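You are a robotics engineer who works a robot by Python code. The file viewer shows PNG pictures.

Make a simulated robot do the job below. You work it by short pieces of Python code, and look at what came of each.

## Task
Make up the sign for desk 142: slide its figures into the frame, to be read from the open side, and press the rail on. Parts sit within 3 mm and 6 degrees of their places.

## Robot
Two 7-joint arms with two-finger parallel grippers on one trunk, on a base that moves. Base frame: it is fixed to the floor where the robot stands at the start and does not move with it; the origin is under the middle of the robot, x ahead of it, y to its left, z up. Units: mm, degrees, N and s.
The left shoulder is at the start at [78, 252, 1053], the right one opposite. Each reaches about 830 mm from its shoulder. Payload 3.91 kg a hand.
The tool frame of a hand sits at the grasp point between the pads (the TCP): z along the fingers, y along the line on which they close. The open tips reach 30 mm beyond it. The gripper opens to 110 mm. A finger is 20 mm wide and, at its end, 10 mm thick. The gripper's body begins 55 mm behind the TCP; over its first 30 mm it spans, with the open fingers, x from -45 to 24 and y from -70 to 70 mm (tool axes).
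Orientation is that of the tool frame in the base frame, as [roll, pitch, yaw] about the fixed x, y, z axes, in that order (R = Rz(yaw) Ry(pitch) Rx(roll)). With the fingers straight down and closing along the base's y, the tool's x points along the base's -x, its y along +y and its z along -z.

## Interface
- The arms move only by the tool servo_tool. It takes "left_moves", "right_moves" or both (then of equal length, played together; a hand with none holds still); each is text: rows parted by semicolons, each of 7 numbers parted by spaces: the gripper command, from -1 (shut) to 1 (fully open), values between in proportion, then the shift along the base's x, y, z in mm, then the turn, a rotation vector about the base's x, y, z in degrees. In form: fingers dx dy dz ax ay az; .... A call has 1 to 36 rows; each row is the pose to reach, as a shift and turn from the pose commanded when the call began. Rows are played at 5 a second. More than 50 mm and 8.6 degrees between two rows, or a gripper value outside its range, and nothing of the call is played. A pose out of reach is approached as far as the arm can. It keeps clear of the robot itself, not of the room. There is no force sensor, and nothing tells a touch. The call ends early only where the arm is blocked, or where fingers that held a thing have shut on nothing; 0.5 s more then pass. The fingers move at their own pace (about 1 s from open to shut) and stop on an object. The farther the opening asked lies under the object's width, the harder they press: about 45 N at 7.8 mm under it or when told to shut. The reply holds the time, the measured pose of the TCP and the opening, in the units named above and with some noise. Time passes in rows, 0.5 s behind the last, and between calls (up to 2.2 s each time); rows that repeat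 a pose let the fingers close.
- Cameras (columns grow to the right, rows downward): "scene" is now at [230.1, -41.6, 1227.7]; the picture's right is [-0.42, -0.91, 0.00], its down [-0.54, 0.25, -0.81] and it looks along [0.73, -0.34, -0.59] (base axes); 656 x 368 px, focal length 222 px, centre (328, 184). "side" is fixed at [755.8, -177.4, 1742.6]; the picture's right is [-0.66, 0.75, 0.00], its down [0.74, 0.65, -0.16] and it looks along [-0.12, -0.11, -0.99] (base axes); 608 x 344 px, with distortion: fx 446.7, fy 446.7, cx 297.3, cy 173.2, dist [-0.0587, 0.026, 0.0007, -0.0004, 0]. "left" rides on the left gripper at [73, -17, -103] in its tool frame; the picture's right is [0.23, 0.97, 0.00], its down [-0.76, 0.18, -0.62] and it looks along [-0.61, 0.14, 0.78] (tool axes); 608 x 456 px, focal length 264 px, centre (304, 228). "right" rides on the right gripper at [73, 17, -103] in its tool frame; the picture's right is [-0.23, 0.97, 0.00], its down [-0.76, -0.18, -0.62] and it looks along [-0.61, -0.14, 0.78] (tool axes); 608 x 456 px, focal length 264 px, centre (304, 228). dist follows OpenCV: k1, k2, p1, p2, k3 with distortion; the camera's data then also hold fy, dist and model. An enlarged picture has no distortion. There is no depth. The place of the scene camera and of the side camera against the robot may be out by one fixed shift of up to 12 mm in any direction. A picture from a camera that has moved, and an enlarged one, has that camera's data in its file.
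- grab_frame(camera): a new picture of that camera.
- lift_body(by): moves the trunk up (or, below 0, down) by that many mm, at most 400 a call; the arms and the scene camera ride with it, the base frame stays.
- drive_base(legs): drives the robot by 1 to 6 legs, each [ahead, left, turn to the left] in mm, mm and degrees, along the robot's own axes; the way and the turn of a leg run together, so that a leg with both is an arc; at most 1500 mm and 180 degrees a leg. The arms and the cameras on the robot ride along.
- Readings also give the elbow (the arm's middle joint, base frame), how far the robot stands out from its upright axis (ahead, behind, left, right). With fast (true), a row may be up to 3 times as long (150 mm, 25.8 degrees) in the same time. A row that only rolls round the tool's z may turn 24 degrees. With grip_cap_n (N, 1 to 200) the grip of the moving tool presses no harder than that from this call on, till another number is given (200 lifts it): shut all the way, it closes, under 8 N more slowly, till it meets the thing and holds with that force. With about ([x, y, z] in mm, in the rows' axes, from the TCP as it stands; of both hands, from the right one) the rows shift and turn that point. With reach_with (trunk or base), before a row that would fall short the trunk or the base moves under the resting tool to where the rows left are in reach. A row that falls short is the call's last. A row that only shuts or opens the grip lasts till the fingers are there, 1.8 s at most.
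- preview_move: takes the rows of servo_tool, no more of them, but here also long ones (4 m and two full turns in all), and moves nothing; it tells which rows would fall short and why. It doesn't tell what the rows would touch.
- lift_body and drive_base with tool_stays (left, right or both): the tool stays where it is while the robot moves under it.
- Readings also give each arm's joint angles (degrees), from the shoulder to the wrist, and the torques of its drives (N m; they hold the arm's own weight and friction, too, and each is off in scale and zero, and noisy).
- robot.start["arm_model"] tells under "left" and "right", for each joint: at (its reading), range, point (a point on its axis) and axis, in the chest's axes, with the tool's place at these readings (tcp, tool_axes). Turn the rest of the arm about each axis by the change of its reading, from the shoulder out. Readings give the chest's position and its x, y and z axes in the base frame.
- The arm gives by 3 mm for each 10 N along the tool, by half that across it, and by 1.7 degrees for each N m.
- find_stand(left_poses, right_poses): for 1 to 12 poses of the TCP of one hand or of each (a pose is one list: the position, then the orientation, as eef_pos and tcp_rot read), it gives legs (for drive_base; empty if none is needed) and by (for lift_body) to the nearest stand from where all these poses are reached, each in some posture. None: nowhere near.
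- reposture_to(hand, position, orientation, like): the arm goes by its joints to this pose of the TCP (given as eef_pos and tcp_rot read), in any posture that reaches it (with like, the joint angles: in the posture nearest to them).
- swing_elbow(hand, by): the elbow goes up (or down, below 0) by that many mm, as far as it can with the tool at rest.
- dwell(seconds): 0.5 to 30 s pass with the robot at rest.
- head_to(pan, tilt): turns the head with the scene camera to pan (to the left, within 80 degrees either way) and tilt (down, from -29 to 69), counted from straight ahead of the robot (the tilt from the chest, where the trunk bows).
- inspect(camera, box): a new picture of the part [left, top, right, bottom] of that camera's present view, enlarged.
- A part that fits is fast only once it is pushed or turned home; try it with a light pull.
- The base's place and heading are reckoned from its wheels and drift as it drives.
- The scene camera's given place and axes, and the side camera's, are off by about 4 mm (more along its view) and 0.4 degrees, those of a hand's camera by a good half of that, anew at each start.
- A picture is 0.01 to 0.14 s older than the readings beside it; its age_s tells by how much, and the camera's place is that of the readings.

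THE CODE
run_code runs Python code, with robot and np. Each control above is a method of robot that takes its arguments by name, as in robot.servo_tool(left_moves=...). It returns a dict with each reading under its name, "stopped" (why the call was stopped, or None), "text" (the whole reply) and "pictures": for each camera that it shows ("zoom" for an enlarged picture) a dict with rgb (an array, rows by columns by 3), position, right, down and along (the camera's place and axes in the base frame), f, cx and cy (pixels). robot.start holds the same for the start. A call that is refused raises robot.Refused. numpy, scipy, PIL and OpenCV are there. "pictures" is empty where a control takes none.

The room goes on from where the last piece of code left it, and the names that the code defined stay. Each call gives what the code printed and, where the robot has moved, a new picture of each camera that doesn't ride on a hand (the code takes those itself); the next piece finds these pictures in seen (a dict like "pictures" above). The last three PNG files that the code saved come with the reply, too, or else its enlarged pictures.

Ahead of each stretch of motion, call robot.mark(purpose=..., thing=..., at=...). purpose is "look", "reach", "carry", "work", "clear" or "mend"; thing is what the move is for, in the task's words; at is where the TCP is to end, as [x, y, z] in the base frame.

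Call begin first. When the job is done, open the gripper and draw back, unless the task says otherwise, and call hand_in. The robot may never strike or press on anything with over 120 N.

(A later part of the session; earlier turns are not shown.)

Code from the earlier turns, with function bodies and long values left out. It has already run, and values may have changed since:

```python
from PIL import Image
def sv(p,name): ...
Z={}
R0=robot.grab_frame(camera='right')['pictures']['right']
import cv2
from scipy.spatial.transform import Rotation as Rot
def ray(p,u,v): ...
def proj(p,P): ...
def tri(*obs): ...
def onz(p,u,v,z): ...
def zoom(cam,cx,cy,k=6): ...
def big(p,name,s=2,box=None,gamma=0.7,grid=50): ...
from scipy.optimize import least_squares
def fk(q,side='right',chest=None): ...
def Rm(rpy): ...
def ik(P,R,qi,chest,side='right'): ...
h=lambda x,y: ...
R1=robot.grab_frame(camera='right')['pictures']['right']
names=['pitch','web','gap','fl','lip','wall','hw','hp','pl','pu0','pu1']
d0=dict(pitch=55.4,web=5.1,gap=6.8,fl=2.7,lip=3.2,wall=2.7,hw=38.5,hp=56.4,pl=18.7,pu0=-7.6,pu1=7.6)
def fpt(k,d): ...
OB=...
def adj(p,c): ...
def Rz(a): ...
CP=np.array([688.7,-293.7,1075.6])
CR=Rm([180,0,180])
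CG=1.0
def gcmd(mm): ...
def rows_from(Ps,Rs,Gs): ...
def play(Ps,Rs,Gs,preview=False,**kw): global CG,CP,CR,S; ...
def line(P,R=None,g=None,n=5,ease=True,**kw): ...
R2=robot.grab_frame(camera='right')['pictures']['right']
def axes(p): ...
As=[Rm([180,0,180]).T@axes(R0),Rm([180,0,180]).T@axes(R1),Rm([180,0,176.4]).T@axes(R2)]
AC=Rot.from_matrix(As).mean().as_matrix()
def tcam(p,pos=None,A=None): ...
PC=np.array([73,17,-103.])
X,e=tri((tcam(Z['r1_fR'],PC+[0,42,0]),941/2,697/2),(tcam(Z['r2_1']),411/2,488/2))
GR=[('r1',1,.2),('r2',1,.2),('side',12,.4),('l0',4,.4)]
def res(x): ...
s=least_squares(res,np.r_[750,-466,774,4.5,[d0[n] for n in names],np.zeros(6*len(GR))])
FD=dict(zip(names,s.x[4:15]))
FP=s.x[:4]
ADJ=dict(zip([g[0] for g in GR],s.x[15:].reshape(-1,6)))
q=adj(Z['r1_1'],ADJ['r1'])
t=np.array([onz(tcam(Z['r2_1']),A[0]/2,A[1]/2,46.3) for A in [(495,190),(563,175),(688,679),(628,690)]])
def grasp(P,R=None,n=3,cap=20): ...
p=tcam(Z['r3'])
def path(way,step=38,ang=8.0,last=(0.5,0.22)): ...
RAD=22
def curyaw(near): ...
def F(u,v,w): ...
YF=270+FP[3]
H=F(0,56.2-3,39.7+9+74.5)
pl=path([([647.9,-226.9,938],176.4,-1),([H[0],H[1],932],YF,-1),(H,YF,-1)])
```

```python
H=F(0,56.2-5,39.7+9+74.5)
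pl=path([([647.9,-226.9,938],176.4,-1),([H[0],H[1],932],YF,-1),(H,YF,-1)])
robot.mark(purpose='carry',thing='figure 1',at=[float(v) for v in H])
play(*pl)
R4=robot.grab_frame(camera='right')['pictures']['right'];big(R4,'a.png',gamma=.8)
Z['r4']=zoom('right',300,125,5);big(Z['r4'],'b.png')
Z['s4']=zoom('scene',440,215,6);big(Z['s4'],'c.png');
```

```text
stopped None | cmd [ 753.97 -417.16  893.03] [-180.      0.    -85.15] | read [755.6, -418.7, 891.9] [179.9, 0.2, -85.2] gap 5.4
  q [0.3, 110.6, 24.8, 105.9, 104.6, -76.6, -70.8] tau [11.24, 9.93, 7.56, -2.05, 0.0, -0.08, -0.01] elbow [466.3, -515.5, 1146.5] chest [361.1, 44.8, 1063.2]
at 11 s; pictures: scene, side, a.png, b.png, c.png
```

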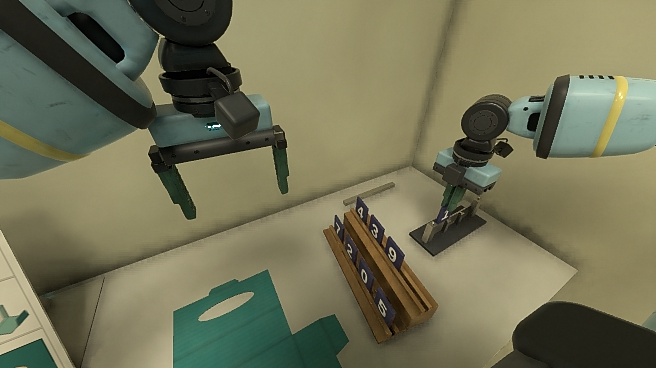

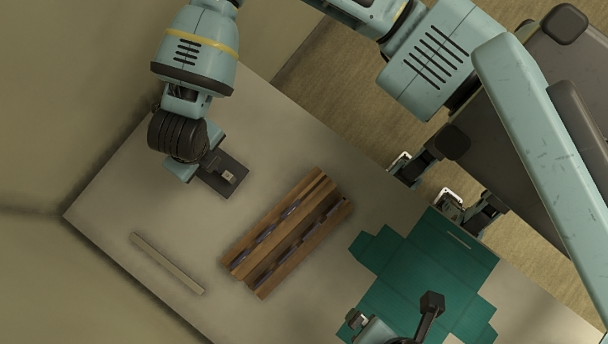

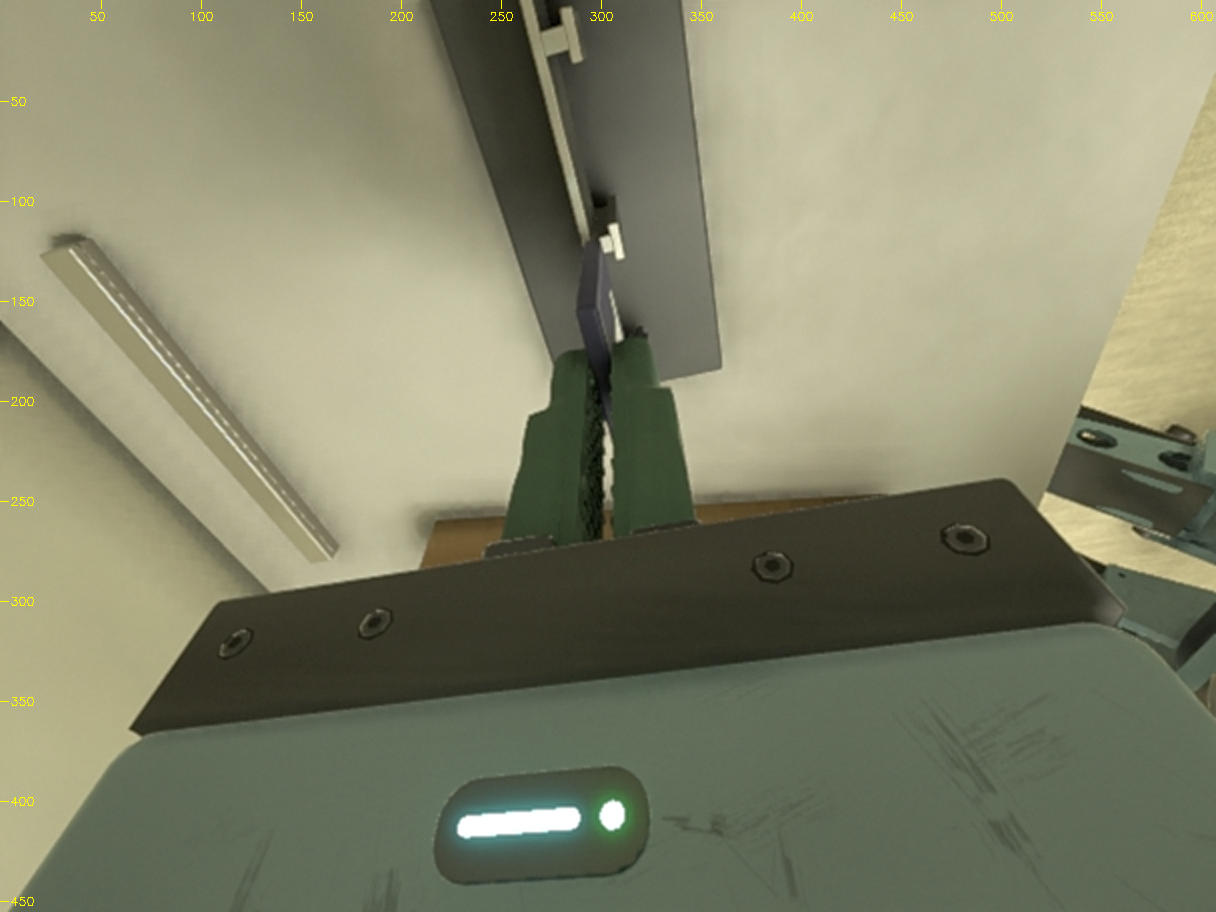

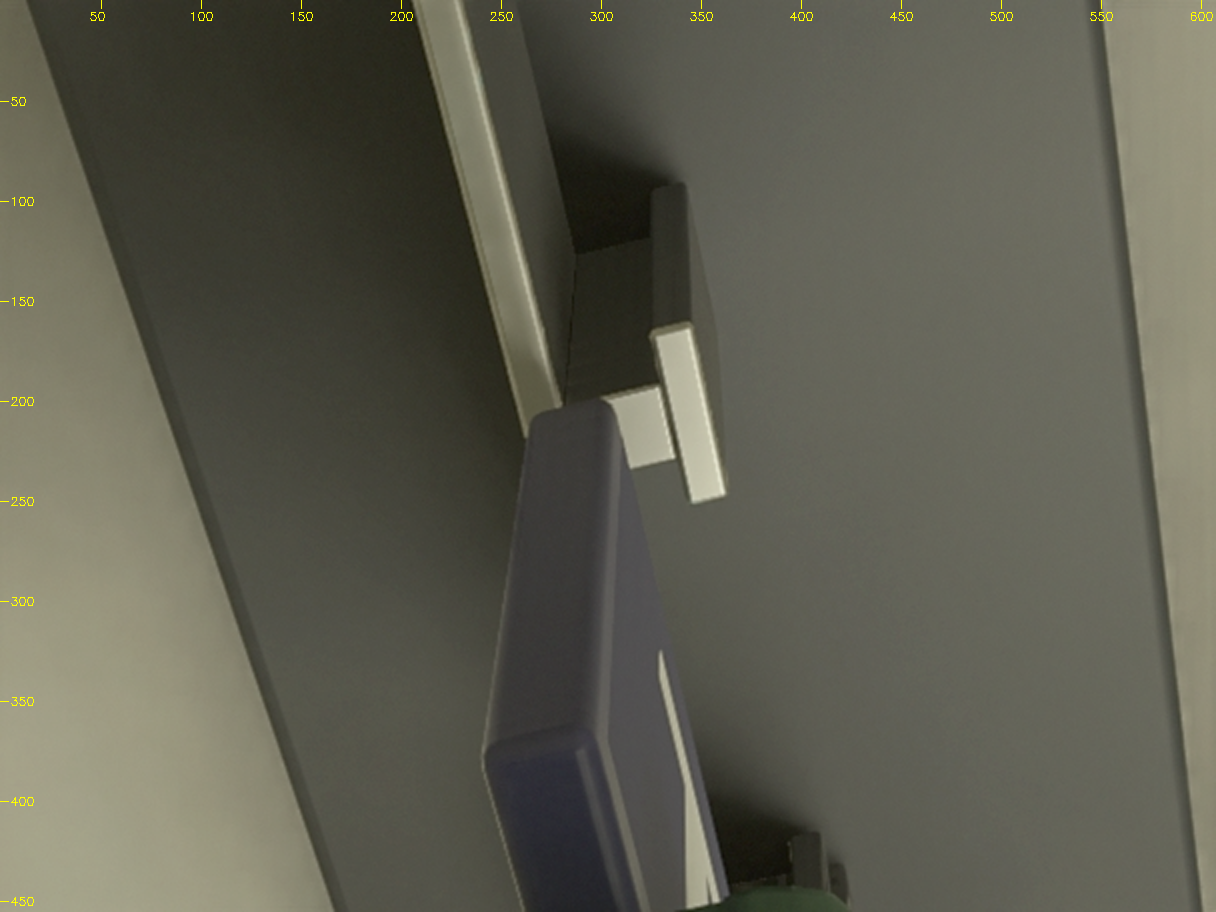

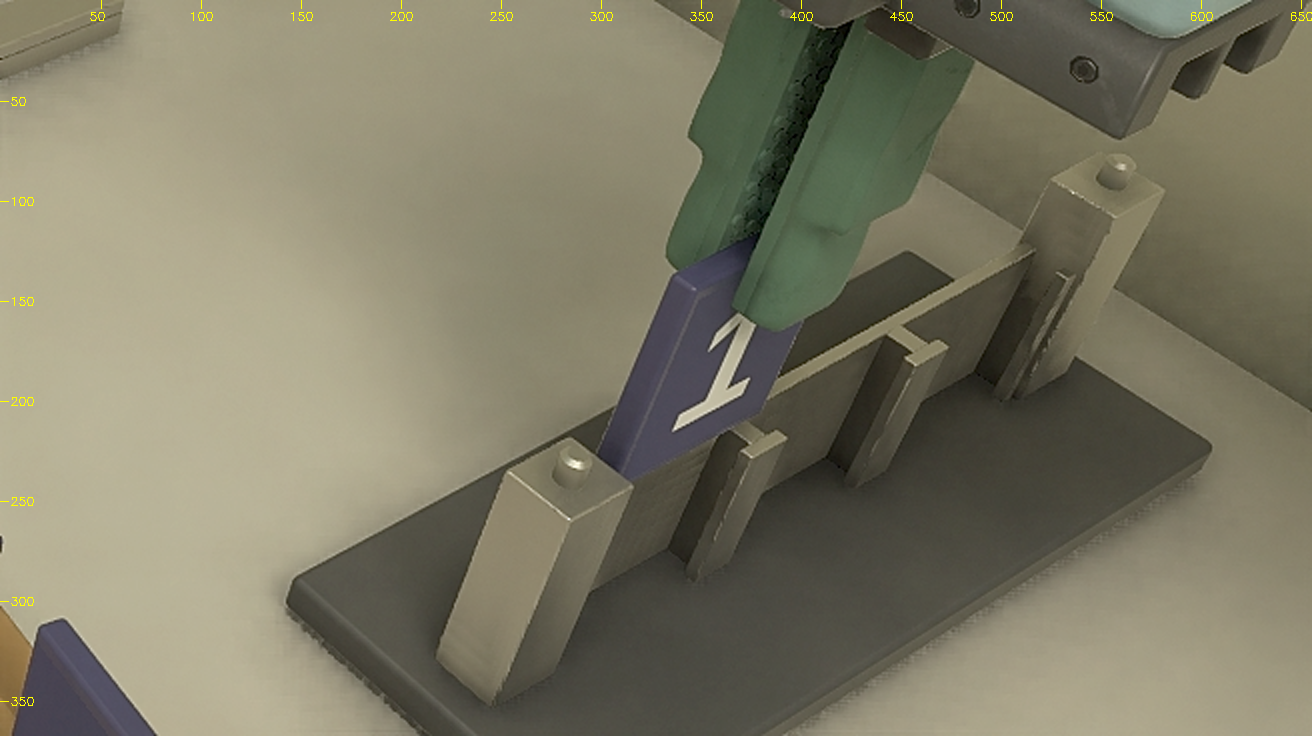

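```python
Z['r4b']=zoom('right',290,45,5);big(Z['r4b'],'a.png')
big(Z['s4'],'b.png',s=5,box=[230,100,490,300],grid=10)
Z['r4rail']=zoom('right',60,140,5);big(Z['r4rail'],'c.png');Z['r4rail2']=zoom('right',140,255,5)
```

```text
at 11 s; pictures: a.png, b.png, c.png
```

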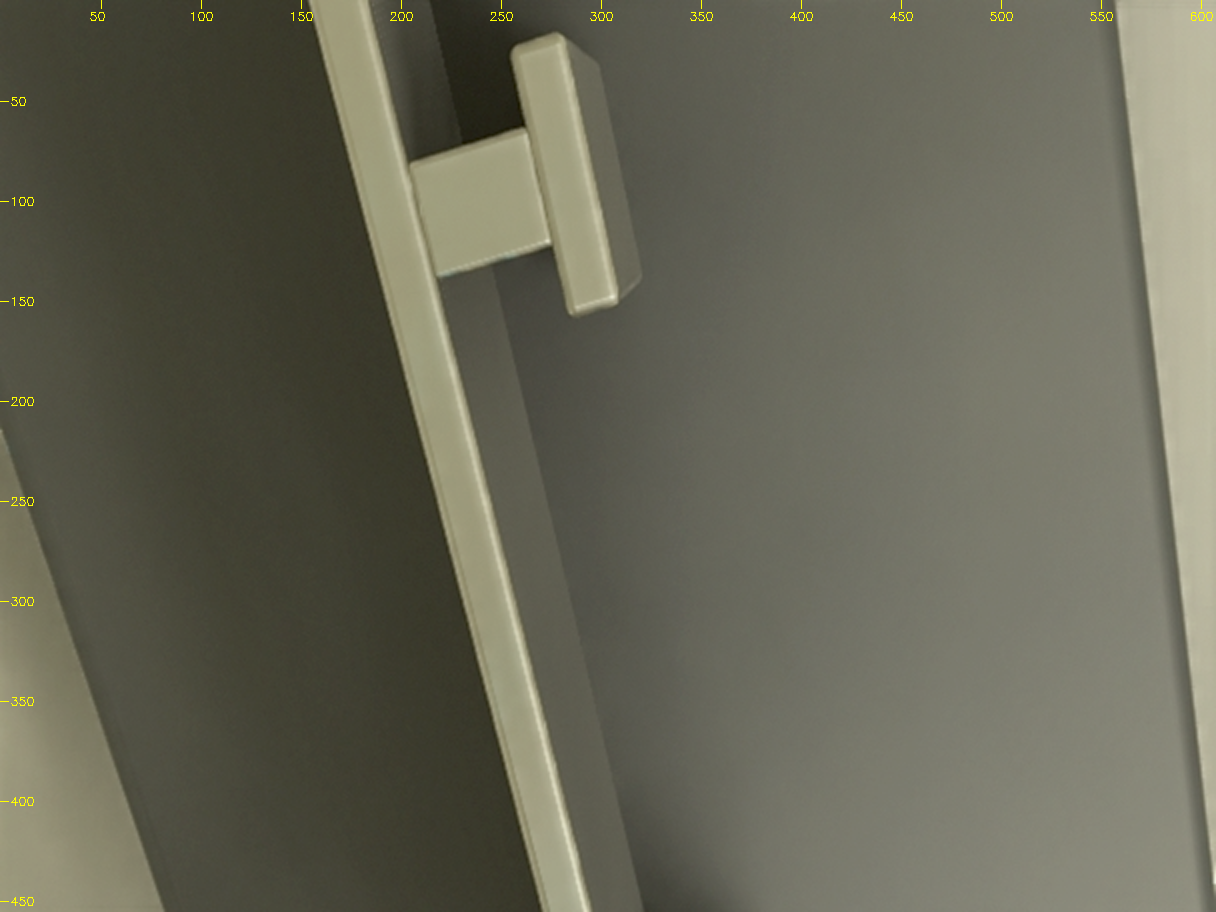

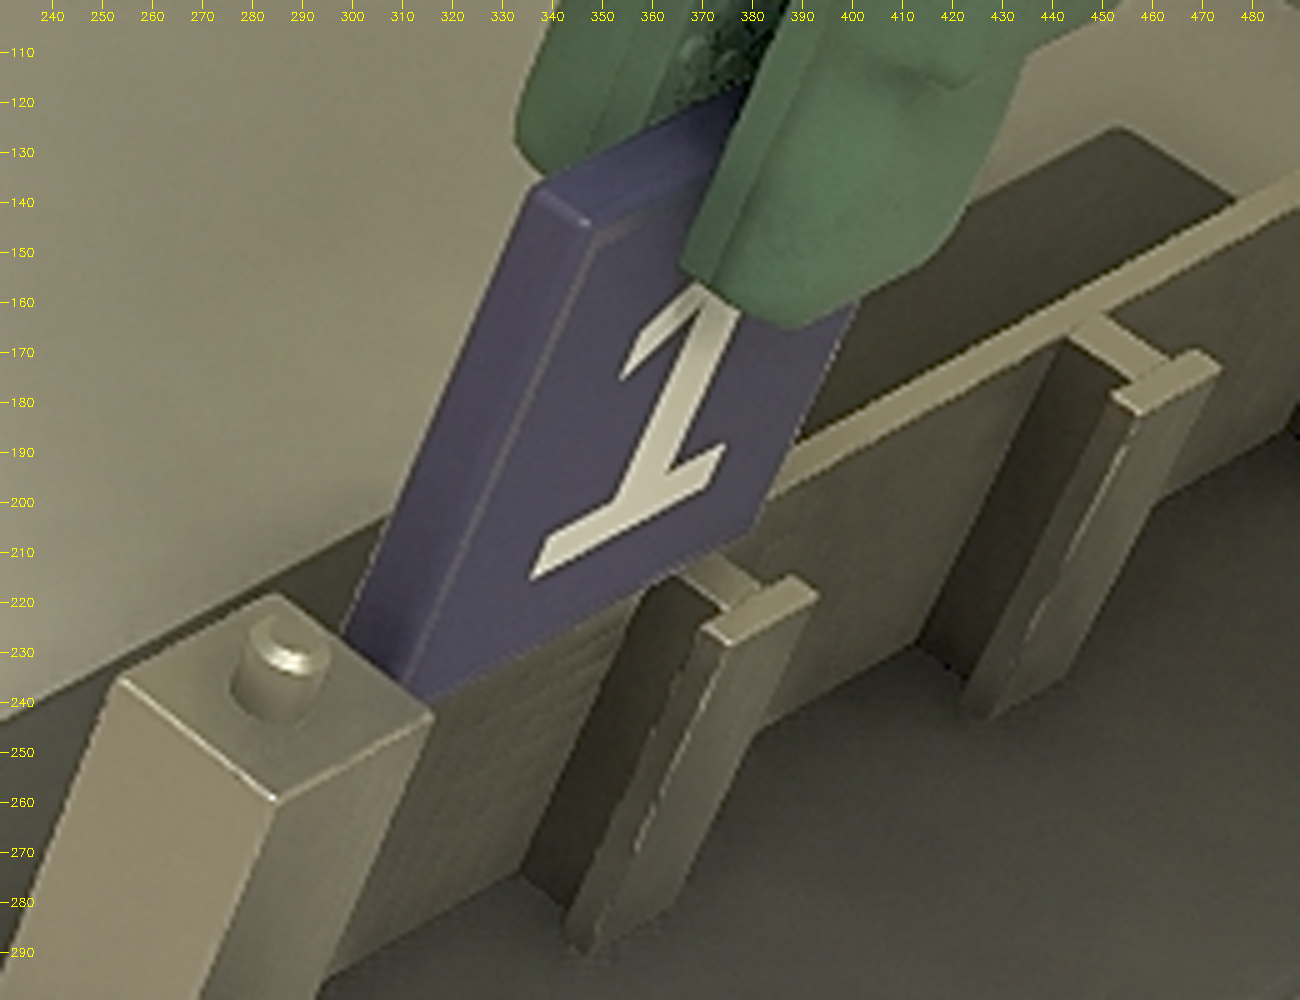

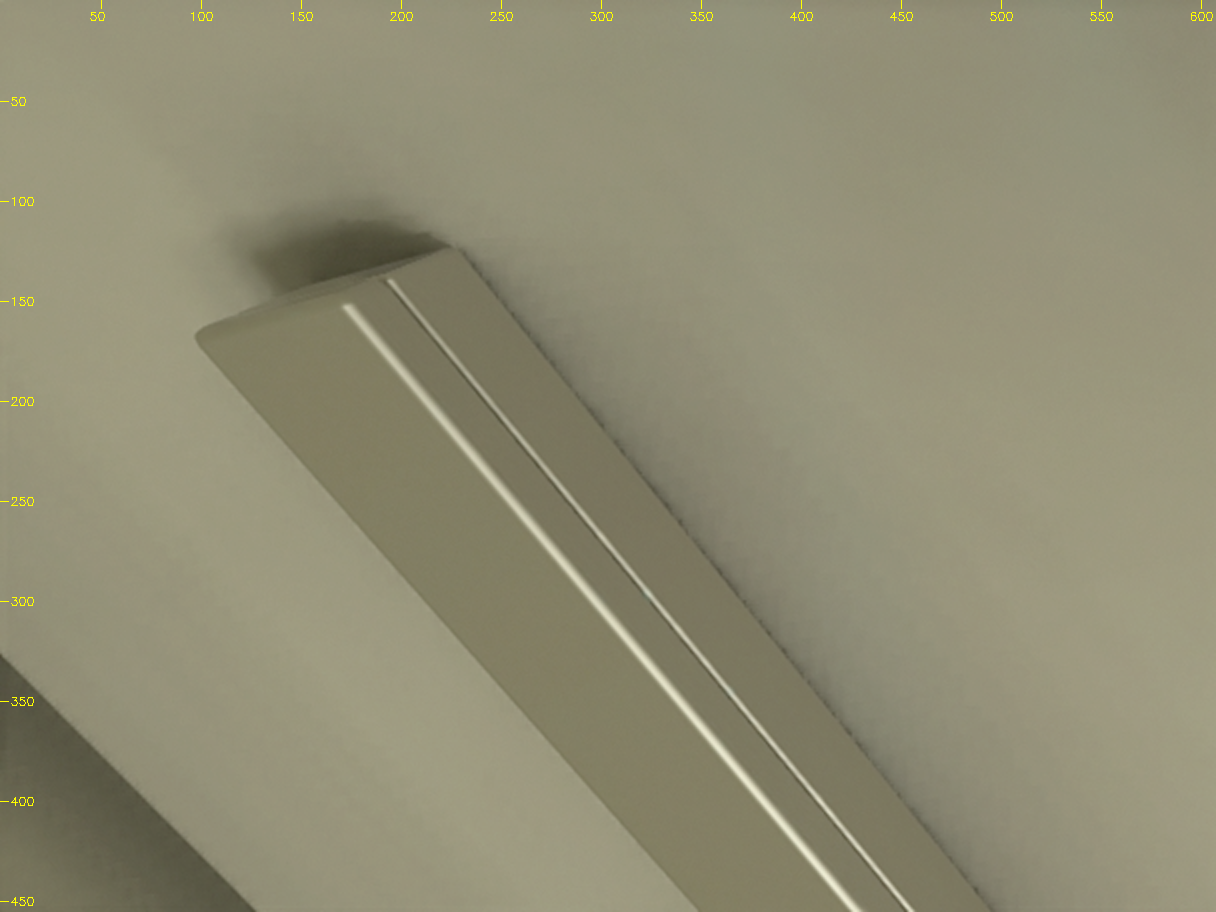

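```python
c5=lambda x,y,l=230,t=100,s=5:((x/s+l)*2,(y/s+t)*2)
OB['r4']=[('r4',{'T1:mr':(650,331),'T1:nr':(692,321),'T1:nl':(727,495),'T1:ml':(691,504),'T1:ir':(660,384),'T1:il':(677,458),'T1:br0':(576,254),'T1:mr0':(650,188),'T1:nr0':(686,180),'EL:mi0':(789,838),'EL:ni0':(819,831)}),
('r4b',{'T2:mr':(509,45),'T2:nr':(563,29),'T2:nl':(620,304),'T2:ml':(569,318),'T2:ir':(527,126),'T2:il':(553,245),'T2:br':(409,162),'T2:bl':(437,279)})]
OB['s4']=[('s4',{'T1:nl':c5(727,646),'T1:nr':c5(820,596),'T1:mr':c5(793,574),'T1:ml':c5(700,625),'T1:bl0':c5(520,871),'T2:nl':c5(1139,416),'T2:nr':c5(1223,368),'T2:mr':c5(1196,347),'T2:ml':c5(1110,394),'T2:bl':c5(1063,335),'T2:br':c5(1102,313),'T2:bl0':c5(916,641),'PL:nl':c5(275,801),'PL:nr':c5(437,715),'PL:fr':c5(275,591),'PL:fl':c5(114,679),'PL:fl0':(436,659),'PL:nl0':(493,707),'PR:fl':(1051,181),'PR:nl':(1116,218),'PR:nr':(1166,189)})]
GR=[('r1',1,.2),('r2',1,.2),('side',12,.4),('l0',4,.4),('r4',2,.2),('s4',12,.4)]
s=least_squares(res,np.r_[FP,[FD[n] for n in names],np.zeros(6*len(GR))])
FD=dict(zip(names,s.x[4:15]));FP=s.x[:4];ADJ=dict(zip([g[0] for g in GR],s.x[15:].reshape(-1,6)))
print(FP,{k:float(round(v,2)) for k,v in FD.items()},ADJ,np.std(s.fun),abs(s.fun).max())
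from scipy.spatial import ConvexHull
def boxc(x,dims,r=0.8):
    # x: bottom centre (u,v,w) in the frame, rotation vector (deg) in frame axes
    T,W,Hh=dims
    c=np.array([[a*(T/2-r),b*(W/2-r),z] for a in(-1,1) for b in(-1,1) for z in(r,Hh-r)])
    c=c@Rot.from_rotvec(np.radians(x[3:6])).as_matrix().T+x[:3]
    return FP[:3]+c@Rz(FP[3]).T
def sil(p,C,pts,r=0.8):
    q=proj(p,C);hl=ConvexHull(q);z=(C-p['position'])@p['along'];out=[]
    for uv in pts:
        uv=np.array(uv)/2;d=hl.equations[:,:2]@uv+hl.equations[:,2];i,j=hl.simplices[np.argmax(d)]
        o,dr=ray(p,*uv);n=np.cross(C[j]-C[i],dr);n/=np.linalg.norm(n)
        dist=abs(n@(C[i]-o))*np.sign(d.max())
        out.append((dist-r)*p['f']/z.mean())
    return out
def fit_tile(views,x0,dims=(5.6,50,57.5),sd=(.2,.5,1),sa=.6):
    def f(x):
        C=boxc(x,x[6:9]);o=list((x[6:9]-dims)/np.array(sd))+list((x[3:6]-x0[3:6])/sa)
        for p,pts in views:o+=[v/.6 for v in sil(p,C,pts)]
        return np.array(o)
    s=least_squares(f,np.r_[x0,dims]);cov=np.linalg.inv(s.jac.T@s.jac)
    print('tile',s.x,'\n  sd',np.sqrt(np.diag(cov)),'res',s.fun.round(1));return s.x
T4h=[(527,440),(506,590),(486,735),(550,409),(590,399.5),(632,470),(680,680),(727,890),(487,785),(521,905)]
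T4s=[c5(*k) for k in [(522,205),(440,392),(348,618),(560,170),(640,132),(720,94),(440,692),(560,630),(740,536),(762,512),(805,420),(852,315)]]
ph=adj(Z['r4'],ADJ['r4']);ps=adj(Z['s4'],ADJ['s4'])
xt=fit_tile([(ph,T4h),(ps,T4s)],np.array([2,52,48,0,0,0.]))
def over(p,name,Cs,s=2,box=None):
    im=big(p,name,s=s,box=box,grid=50 if s<4 else 10);o=np.array(box[:2] if box else [0,0])
    for C in Cs:
        q=(proj(p,C)-o)*s-.5
        for i in range(8):
            for b in(1,2,4):
                if not i&b: cv2.line(im,tuple((q[i]*16).astype(int).tolist()),tuple((q[i|b]*16).astype(int).tolist()),(255,60,60),1,cv2.LINE_AA,4)
    Image.fromarray(im).save(name)
over(ph,'a.png',[boxc(xt,xt[6:],0)]);over(ps,'b.png',[boxc(xt,xt[6:],0)],5,[230,100,490,300])
```

```text
[ 757.71 -466.61  771.55    4.93] {'pitch': 55.99, 'web': 5.14, 'gap': 6.81, 'fl': 2.87, 'lip': 3.38, 'wall': 2.99, 'hw': 39.39, 'hp': 57.92, 'pl': 19.24, 'pu0': -7.71, 'pu1': 7.73} {'r1': array([-0.69,  0.05, -0.38, -0.23,  0.05, -0.05]), 'r2': array([ 0.56,  0.24,  0.  , -0.06,  0.07, -0.  ]), 'side': array([  7.52,   5.49, -10.82,  -0.04,   0.07,   0.44]), 'l0': array([ 0.8 ,  0.59,  0.55, -0.09,  0.12,  0.54]), 'r4': array([ 0.42, -1.6 ,  1.73, -0.03, -0.17, -0.2 ]), 's4': array([-10.1 ,   4.63,  -2.32,   0.19,   0.19,   0.25])} 0.848541897769213 3.618646276773916
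tile [ 2.47 48.81 43.89  0.39  0.35 -0.17  5.86 49.6  56.68] 
  sd [0.07 0.2  0.33 0.23 0.12 0.15 0.09 0.36 0.42] res [ 1.3 -0.8 -0.8  0.6  0.6 -0.3  0.4  0.1 -0.4  0.  -0.   1.1  0.7 -0.6  0.5  0.6 -1.6  0.2  0.5  0.  -0.5 -1.1 -1.4 -0.5  0.6 -0.8 -0.3 -0.3]
at 11 s; pictures: a.png, b.png
```

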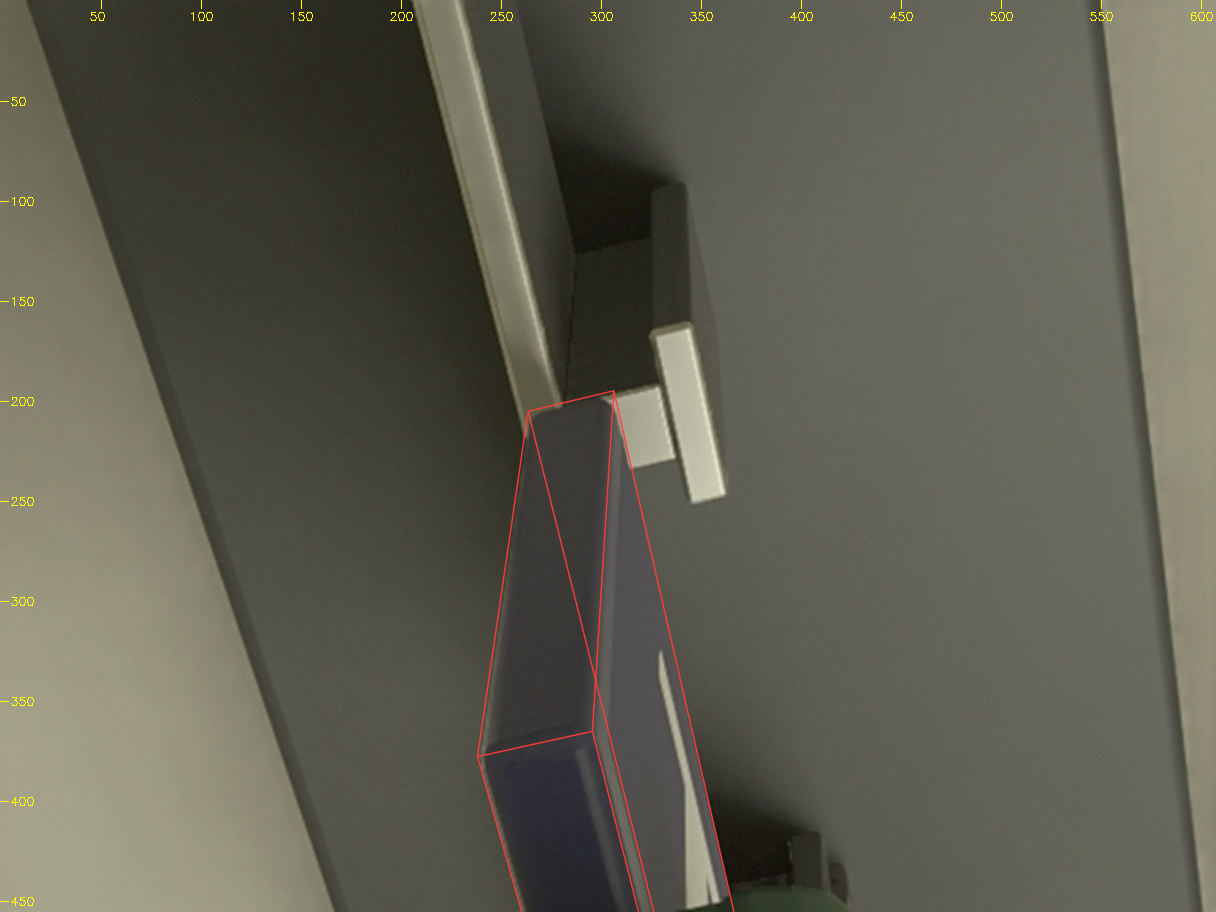

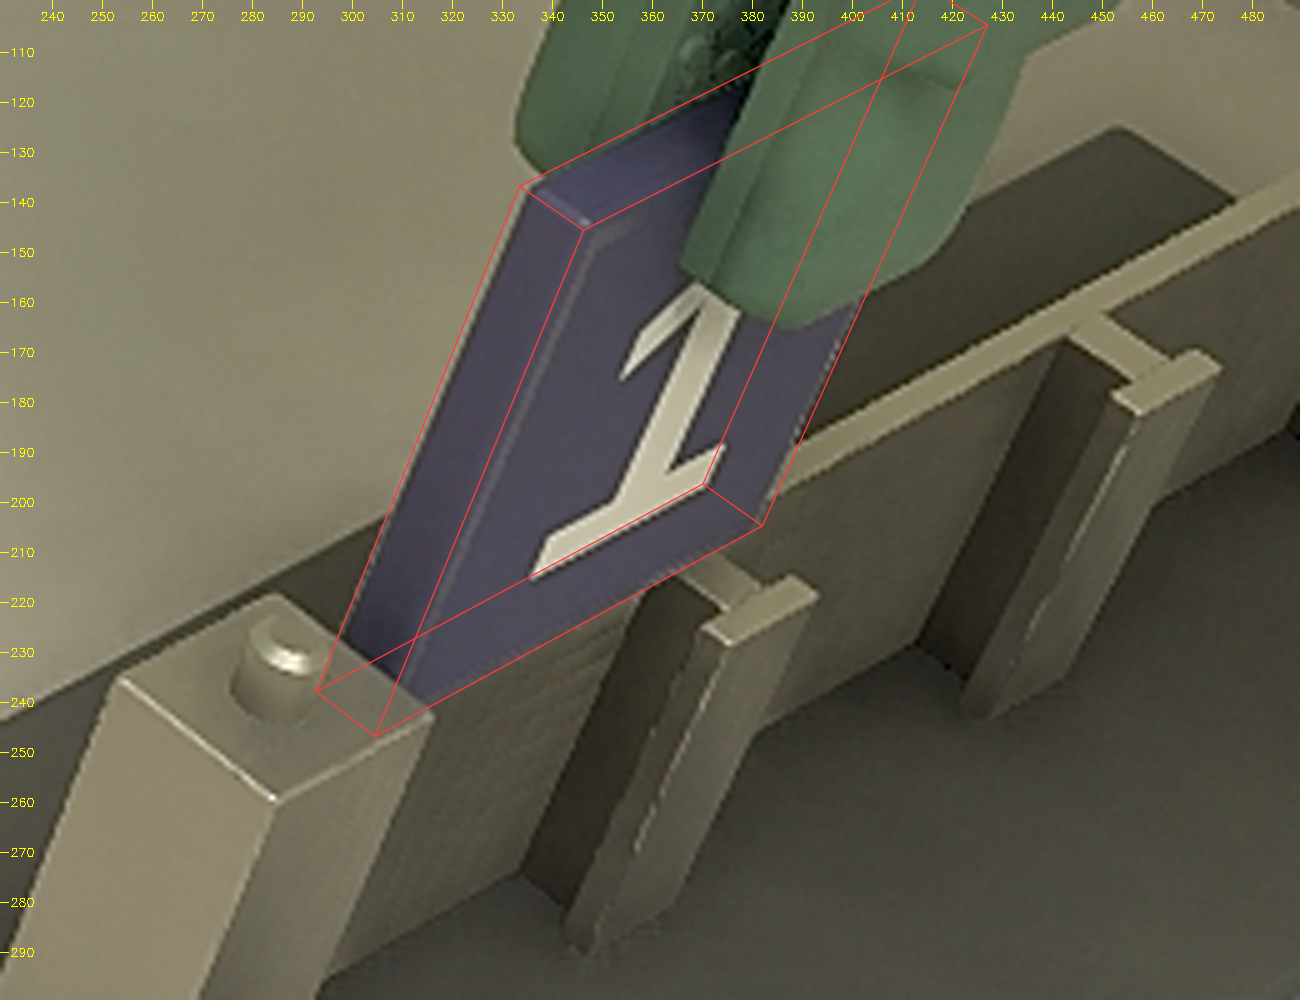

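```python
def correct(xt,target,krot=0.8,drop=74.):
    Rf=Rz(FP[3]);dR=Rot.from_rotvec(Rf@np.radians(-krot*np.array(xt[3:6]))).as_matrix()
    b=np.array([0,0,-drop])
    return CP+Rf@(np.array(target)-xt[:3])+b-dR@b, dR@CR
# tile pose in the hand camera
def tile_in_cam(p,xt):
    Rw=Rz(FP[3])@Rot.from_rotvec(np.radians(xt[3:6])).as_matrix();Pw=F(*xt[:3]);A=axes(p)
    return A.T@(Pw-p['position']),A.T@Rw
TIC=tile_in_cam(ph,xt);TD=xt[6:].copy();print('tile foot in tool',PC+AC@TIC[0])
P,R=correct(xt,[0,56.0,41.6])
robot.mark(purpose='carry',thing='figure 1',at=[float(v) for v in P])
line(P,R,n=2)
Z['r5']=zoom('right',300,125,5);big(Z['r5'],'a.png')
Z['r5b']=zoom('right',290,45,5);big(Z['r5b'],'b.png')
Z['s5']=zoom('scene',440,215,6);big(Z['s5'],'c.png',s=5,box=[230,100,490,300],grid=10);
```

```text
tile foot in tool [-1.74 -0.13 76.88]
stopped None | cmd [ 750.48 -409.84  890.74] [-179.72   -0.31  -85.02] | read [750.5, -409.5, 890.4] [-179.7, -0.3, -85.3] gap 5.4
  q [0.9, 110.1, 24.4, 108.2, 103.4, -76.1, -68.7] tau [10.37, 9.91, 7.62, -2.02, 0.21, 0.08, -0.09] elbow [467.0, -513.7, 1146.0] chest [361.0, 44.7, 1063.2]
at 12 s; pictures: scene, side, a.png, b.png, c.png
```

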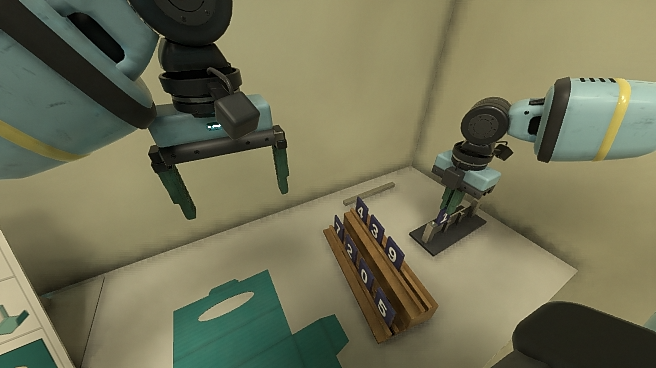

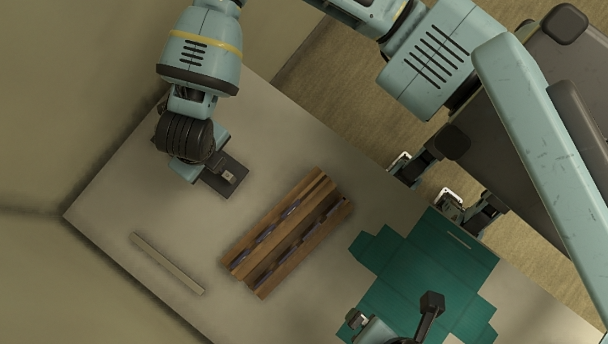

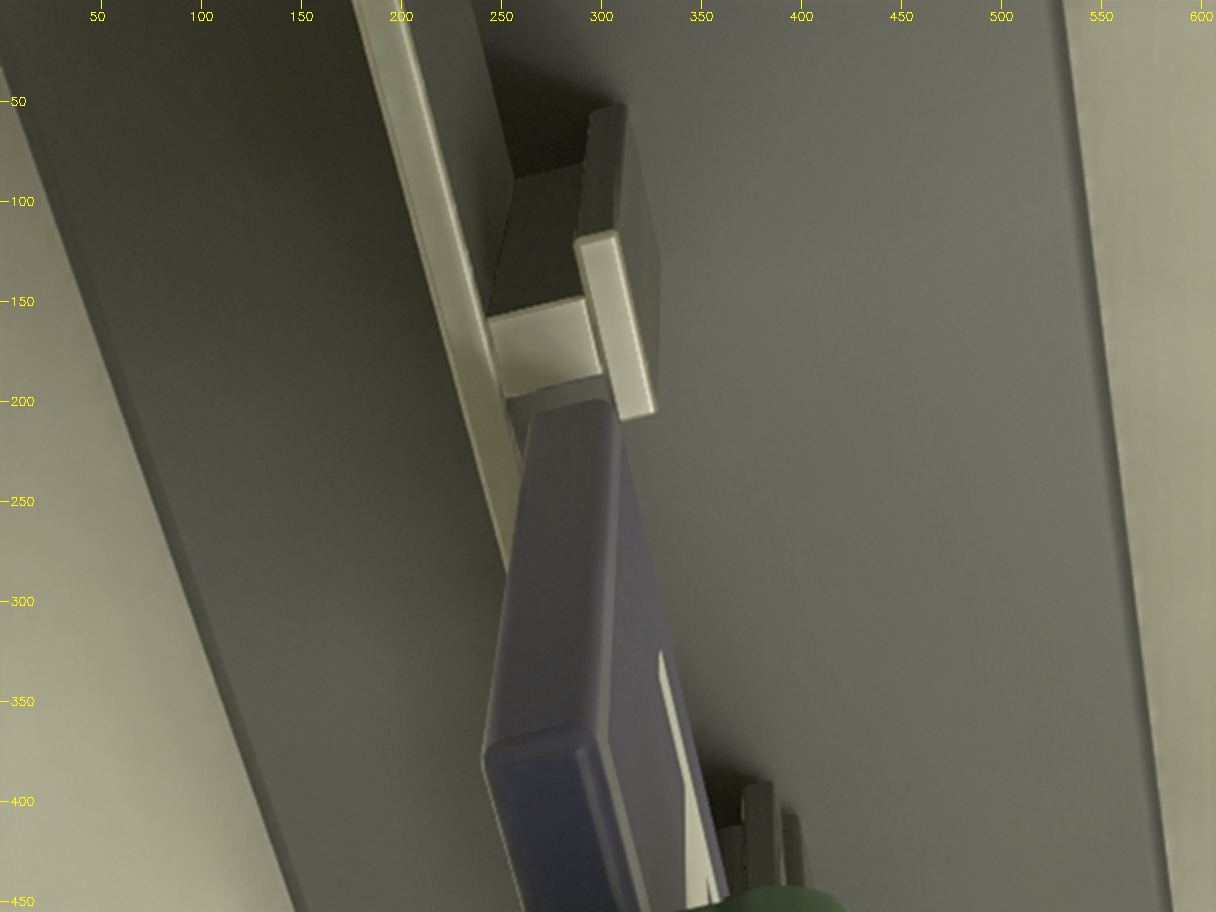

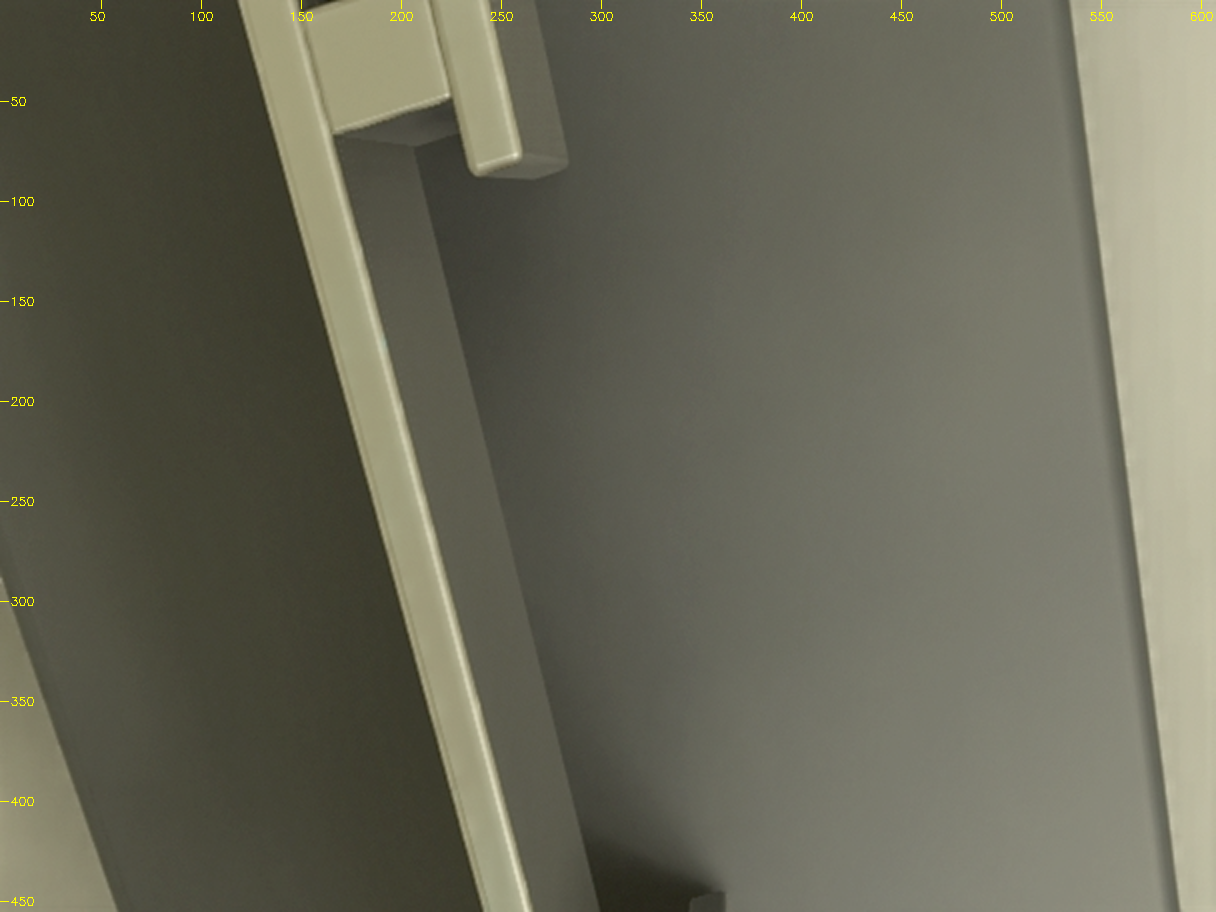

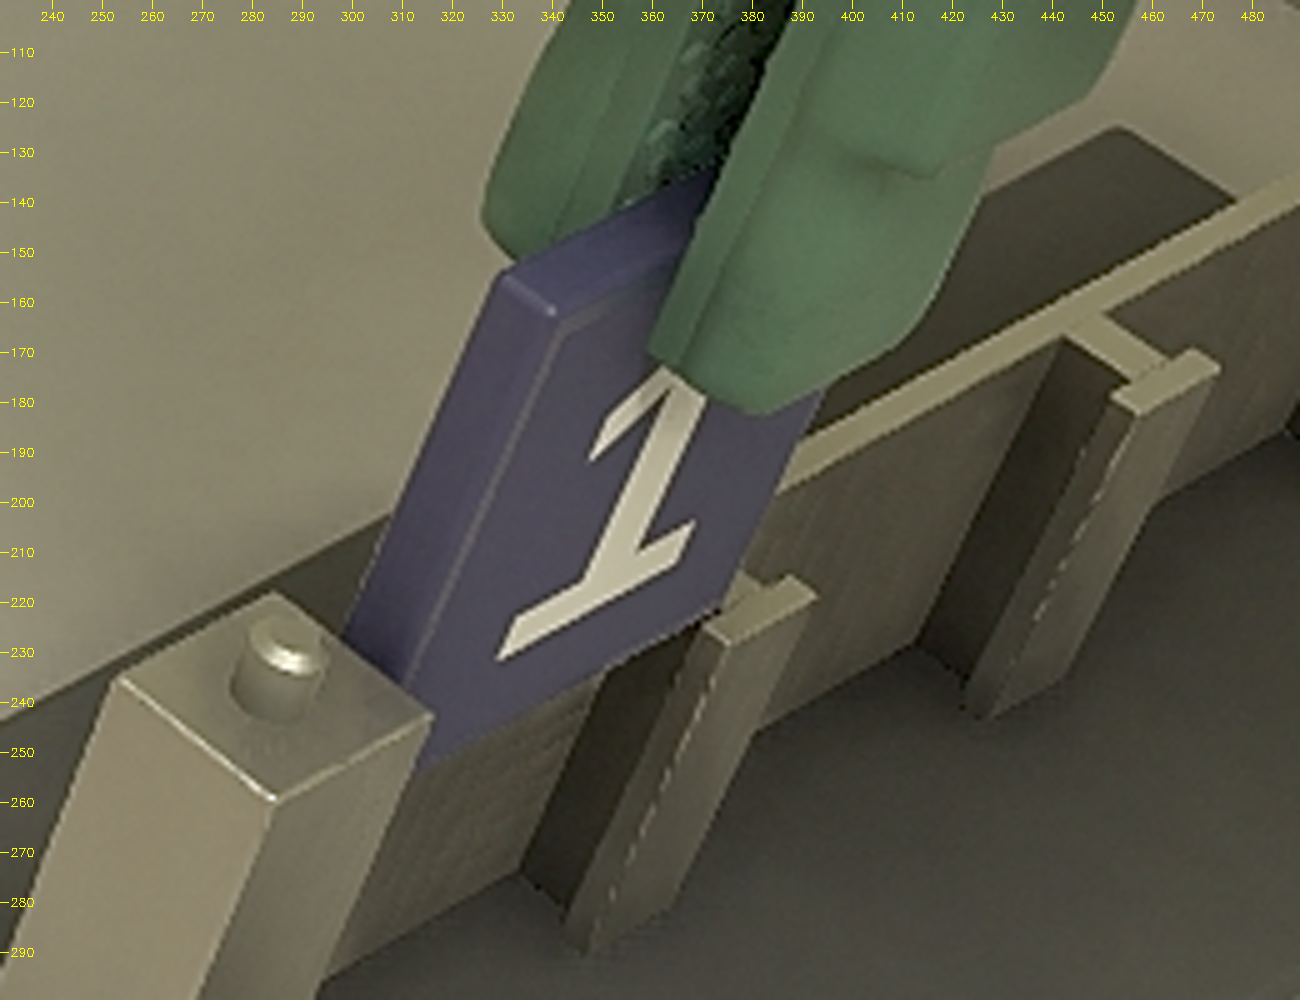

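```python
def fit_cam(obs,c0=None,sp=1.5,sa=.2):
    c0=ADJ['r4'] if c0 is None else c0
    def f(c):
        o=list((c-c0)[:3]/sp)+list((c-c0)[3:]/sa)
        for zn,pts in obs:
            p=adj(Z[zn],c)
            for k,uv in pts.items(): o+=list((proj(p,F(*fpt(k,FD)))-np.array(uv)/2)/.6)
        return np.array(o)
    s=least_squares(f,c0);print('cam',s.x,'rms',np.std(s.fun).round(2),'max',abs(s.fun).max().round(1));return s.x
OB['r5']=[('r5',{'T1:mr':(573,239),'T1:nr':(617,228),'T1:nl':(657,413),'T1:ml':(620,422),'T1:ir':(584,295),'T1:il':(602,374),'T1:br':(487,318),'T1:bl':(507,398),'T1:br0':(513,179),'T1:mr0':(590,112),'T1:nr0':(626,102),'EL:mi0':(743,786),'EL:ni0':(773,779)}),
('r5b',{'T2:nl':(523,162),'T2:ml':(472,178),'T2:il':(453,97),'T2:bl':(333,135),'T2:bl0':(414,147)})]
c=fit_cam(OB['r5']);ph=adj(Z['r5'],c)
def scene_cam(zn):
    p=dict(Z[zn]);q=adj(Z['s4'],ADJ['s4'])
    for k in('position','right','down','along'):p[k]=q[k]
    return p
T5s=[c5(*k) for k in [(488,290),(420,447),(348,615),(525,256),(600,220),(690,176),(430,763),(560,692),(700,616),(735,577),(775,497),(817,402)]]
xt=fit_tile([(ph,T4h),(scene_cam('s5'),T5s)],np.array([0,56,42,0,0,0.]),dims=TD,sd=(.1,.3,.4))
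def tile_from_cam(p,TIC):
    A=axes(p);Rf=Rz(FP[3]);return np.r_[Rf.T@(p['position']+A@TIC[0]-FP[:3]),np.degrees(Rot.from_matrix(Rf.T@A@TIC[1]).as_rotvec())]
print(tile_from_cam(ph,TIC))
```

```text
cam [ 2.13 -1.67  0.96 -0.16 -0.21 -0.14] rms 0.95 max 2.8
tile [-0.83 55.99 41.18 -0.08 -0.06 -0.2   5.88 49.37 56.75] 
  sd [0.06 0.15 0.3  0.22 0.1  0.13 0.07 0.26 0.31] res [ 0.2 -0.8  0.2 -0.1 -0.1 -0.3  0.3 -0.1 -0.6  0.1  0.   1.1  0.6 -0.9  0.5  0.7 -1.5 -0.5  0.5  0.3 -0.4 -1.  -0.6 -0.3  0.2 -1.1 -0.2 -0.5]
[-0.9  55.95 41.74 -0.09 -0.06 -0.25]
at 12 s; pictures: none, as the robot has not moved
```

```python
xt[2]=41.5
P,R=correct(xt,[0,56.0,41.0])
robot.mark(purpose='work',thing='slide figure 1 into the frame',at=[float(v) for v in P-[0,0,41]])
play([P,P-[0,0,1],P-[0,0,3],P-[0,0,5.5]],[R]*4,[-1]*4)
Z['r6']=zoom('right',300,125,5);big(Z['r6'],'a.png')
Z['s6']=zoom('scene',440,215,6);big(Z['s6'],'c.png',s=5,box=[230,100,490,300],grid=10);
```

```text
stopped None | cmd [ 751.38 -409.84  884.74] [-179.76   -0.24  -84.86] | read [751.8, -410.6, 885.0] [-179.8, 0.0, -85.3] gap 5.4
  q [0.1, 110.2, 24.4, 107.9, 103.3, -75.4, -68.9] tau [10.61, 10.58, 7.65, -2.05, 0.01, 0.05, 0.01] elbow [467.1, -516.1, 1144.1] chest [361.0, 44.8, 1063.2]
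at 13 s; pictures: scene, side, a.png, c.png
```

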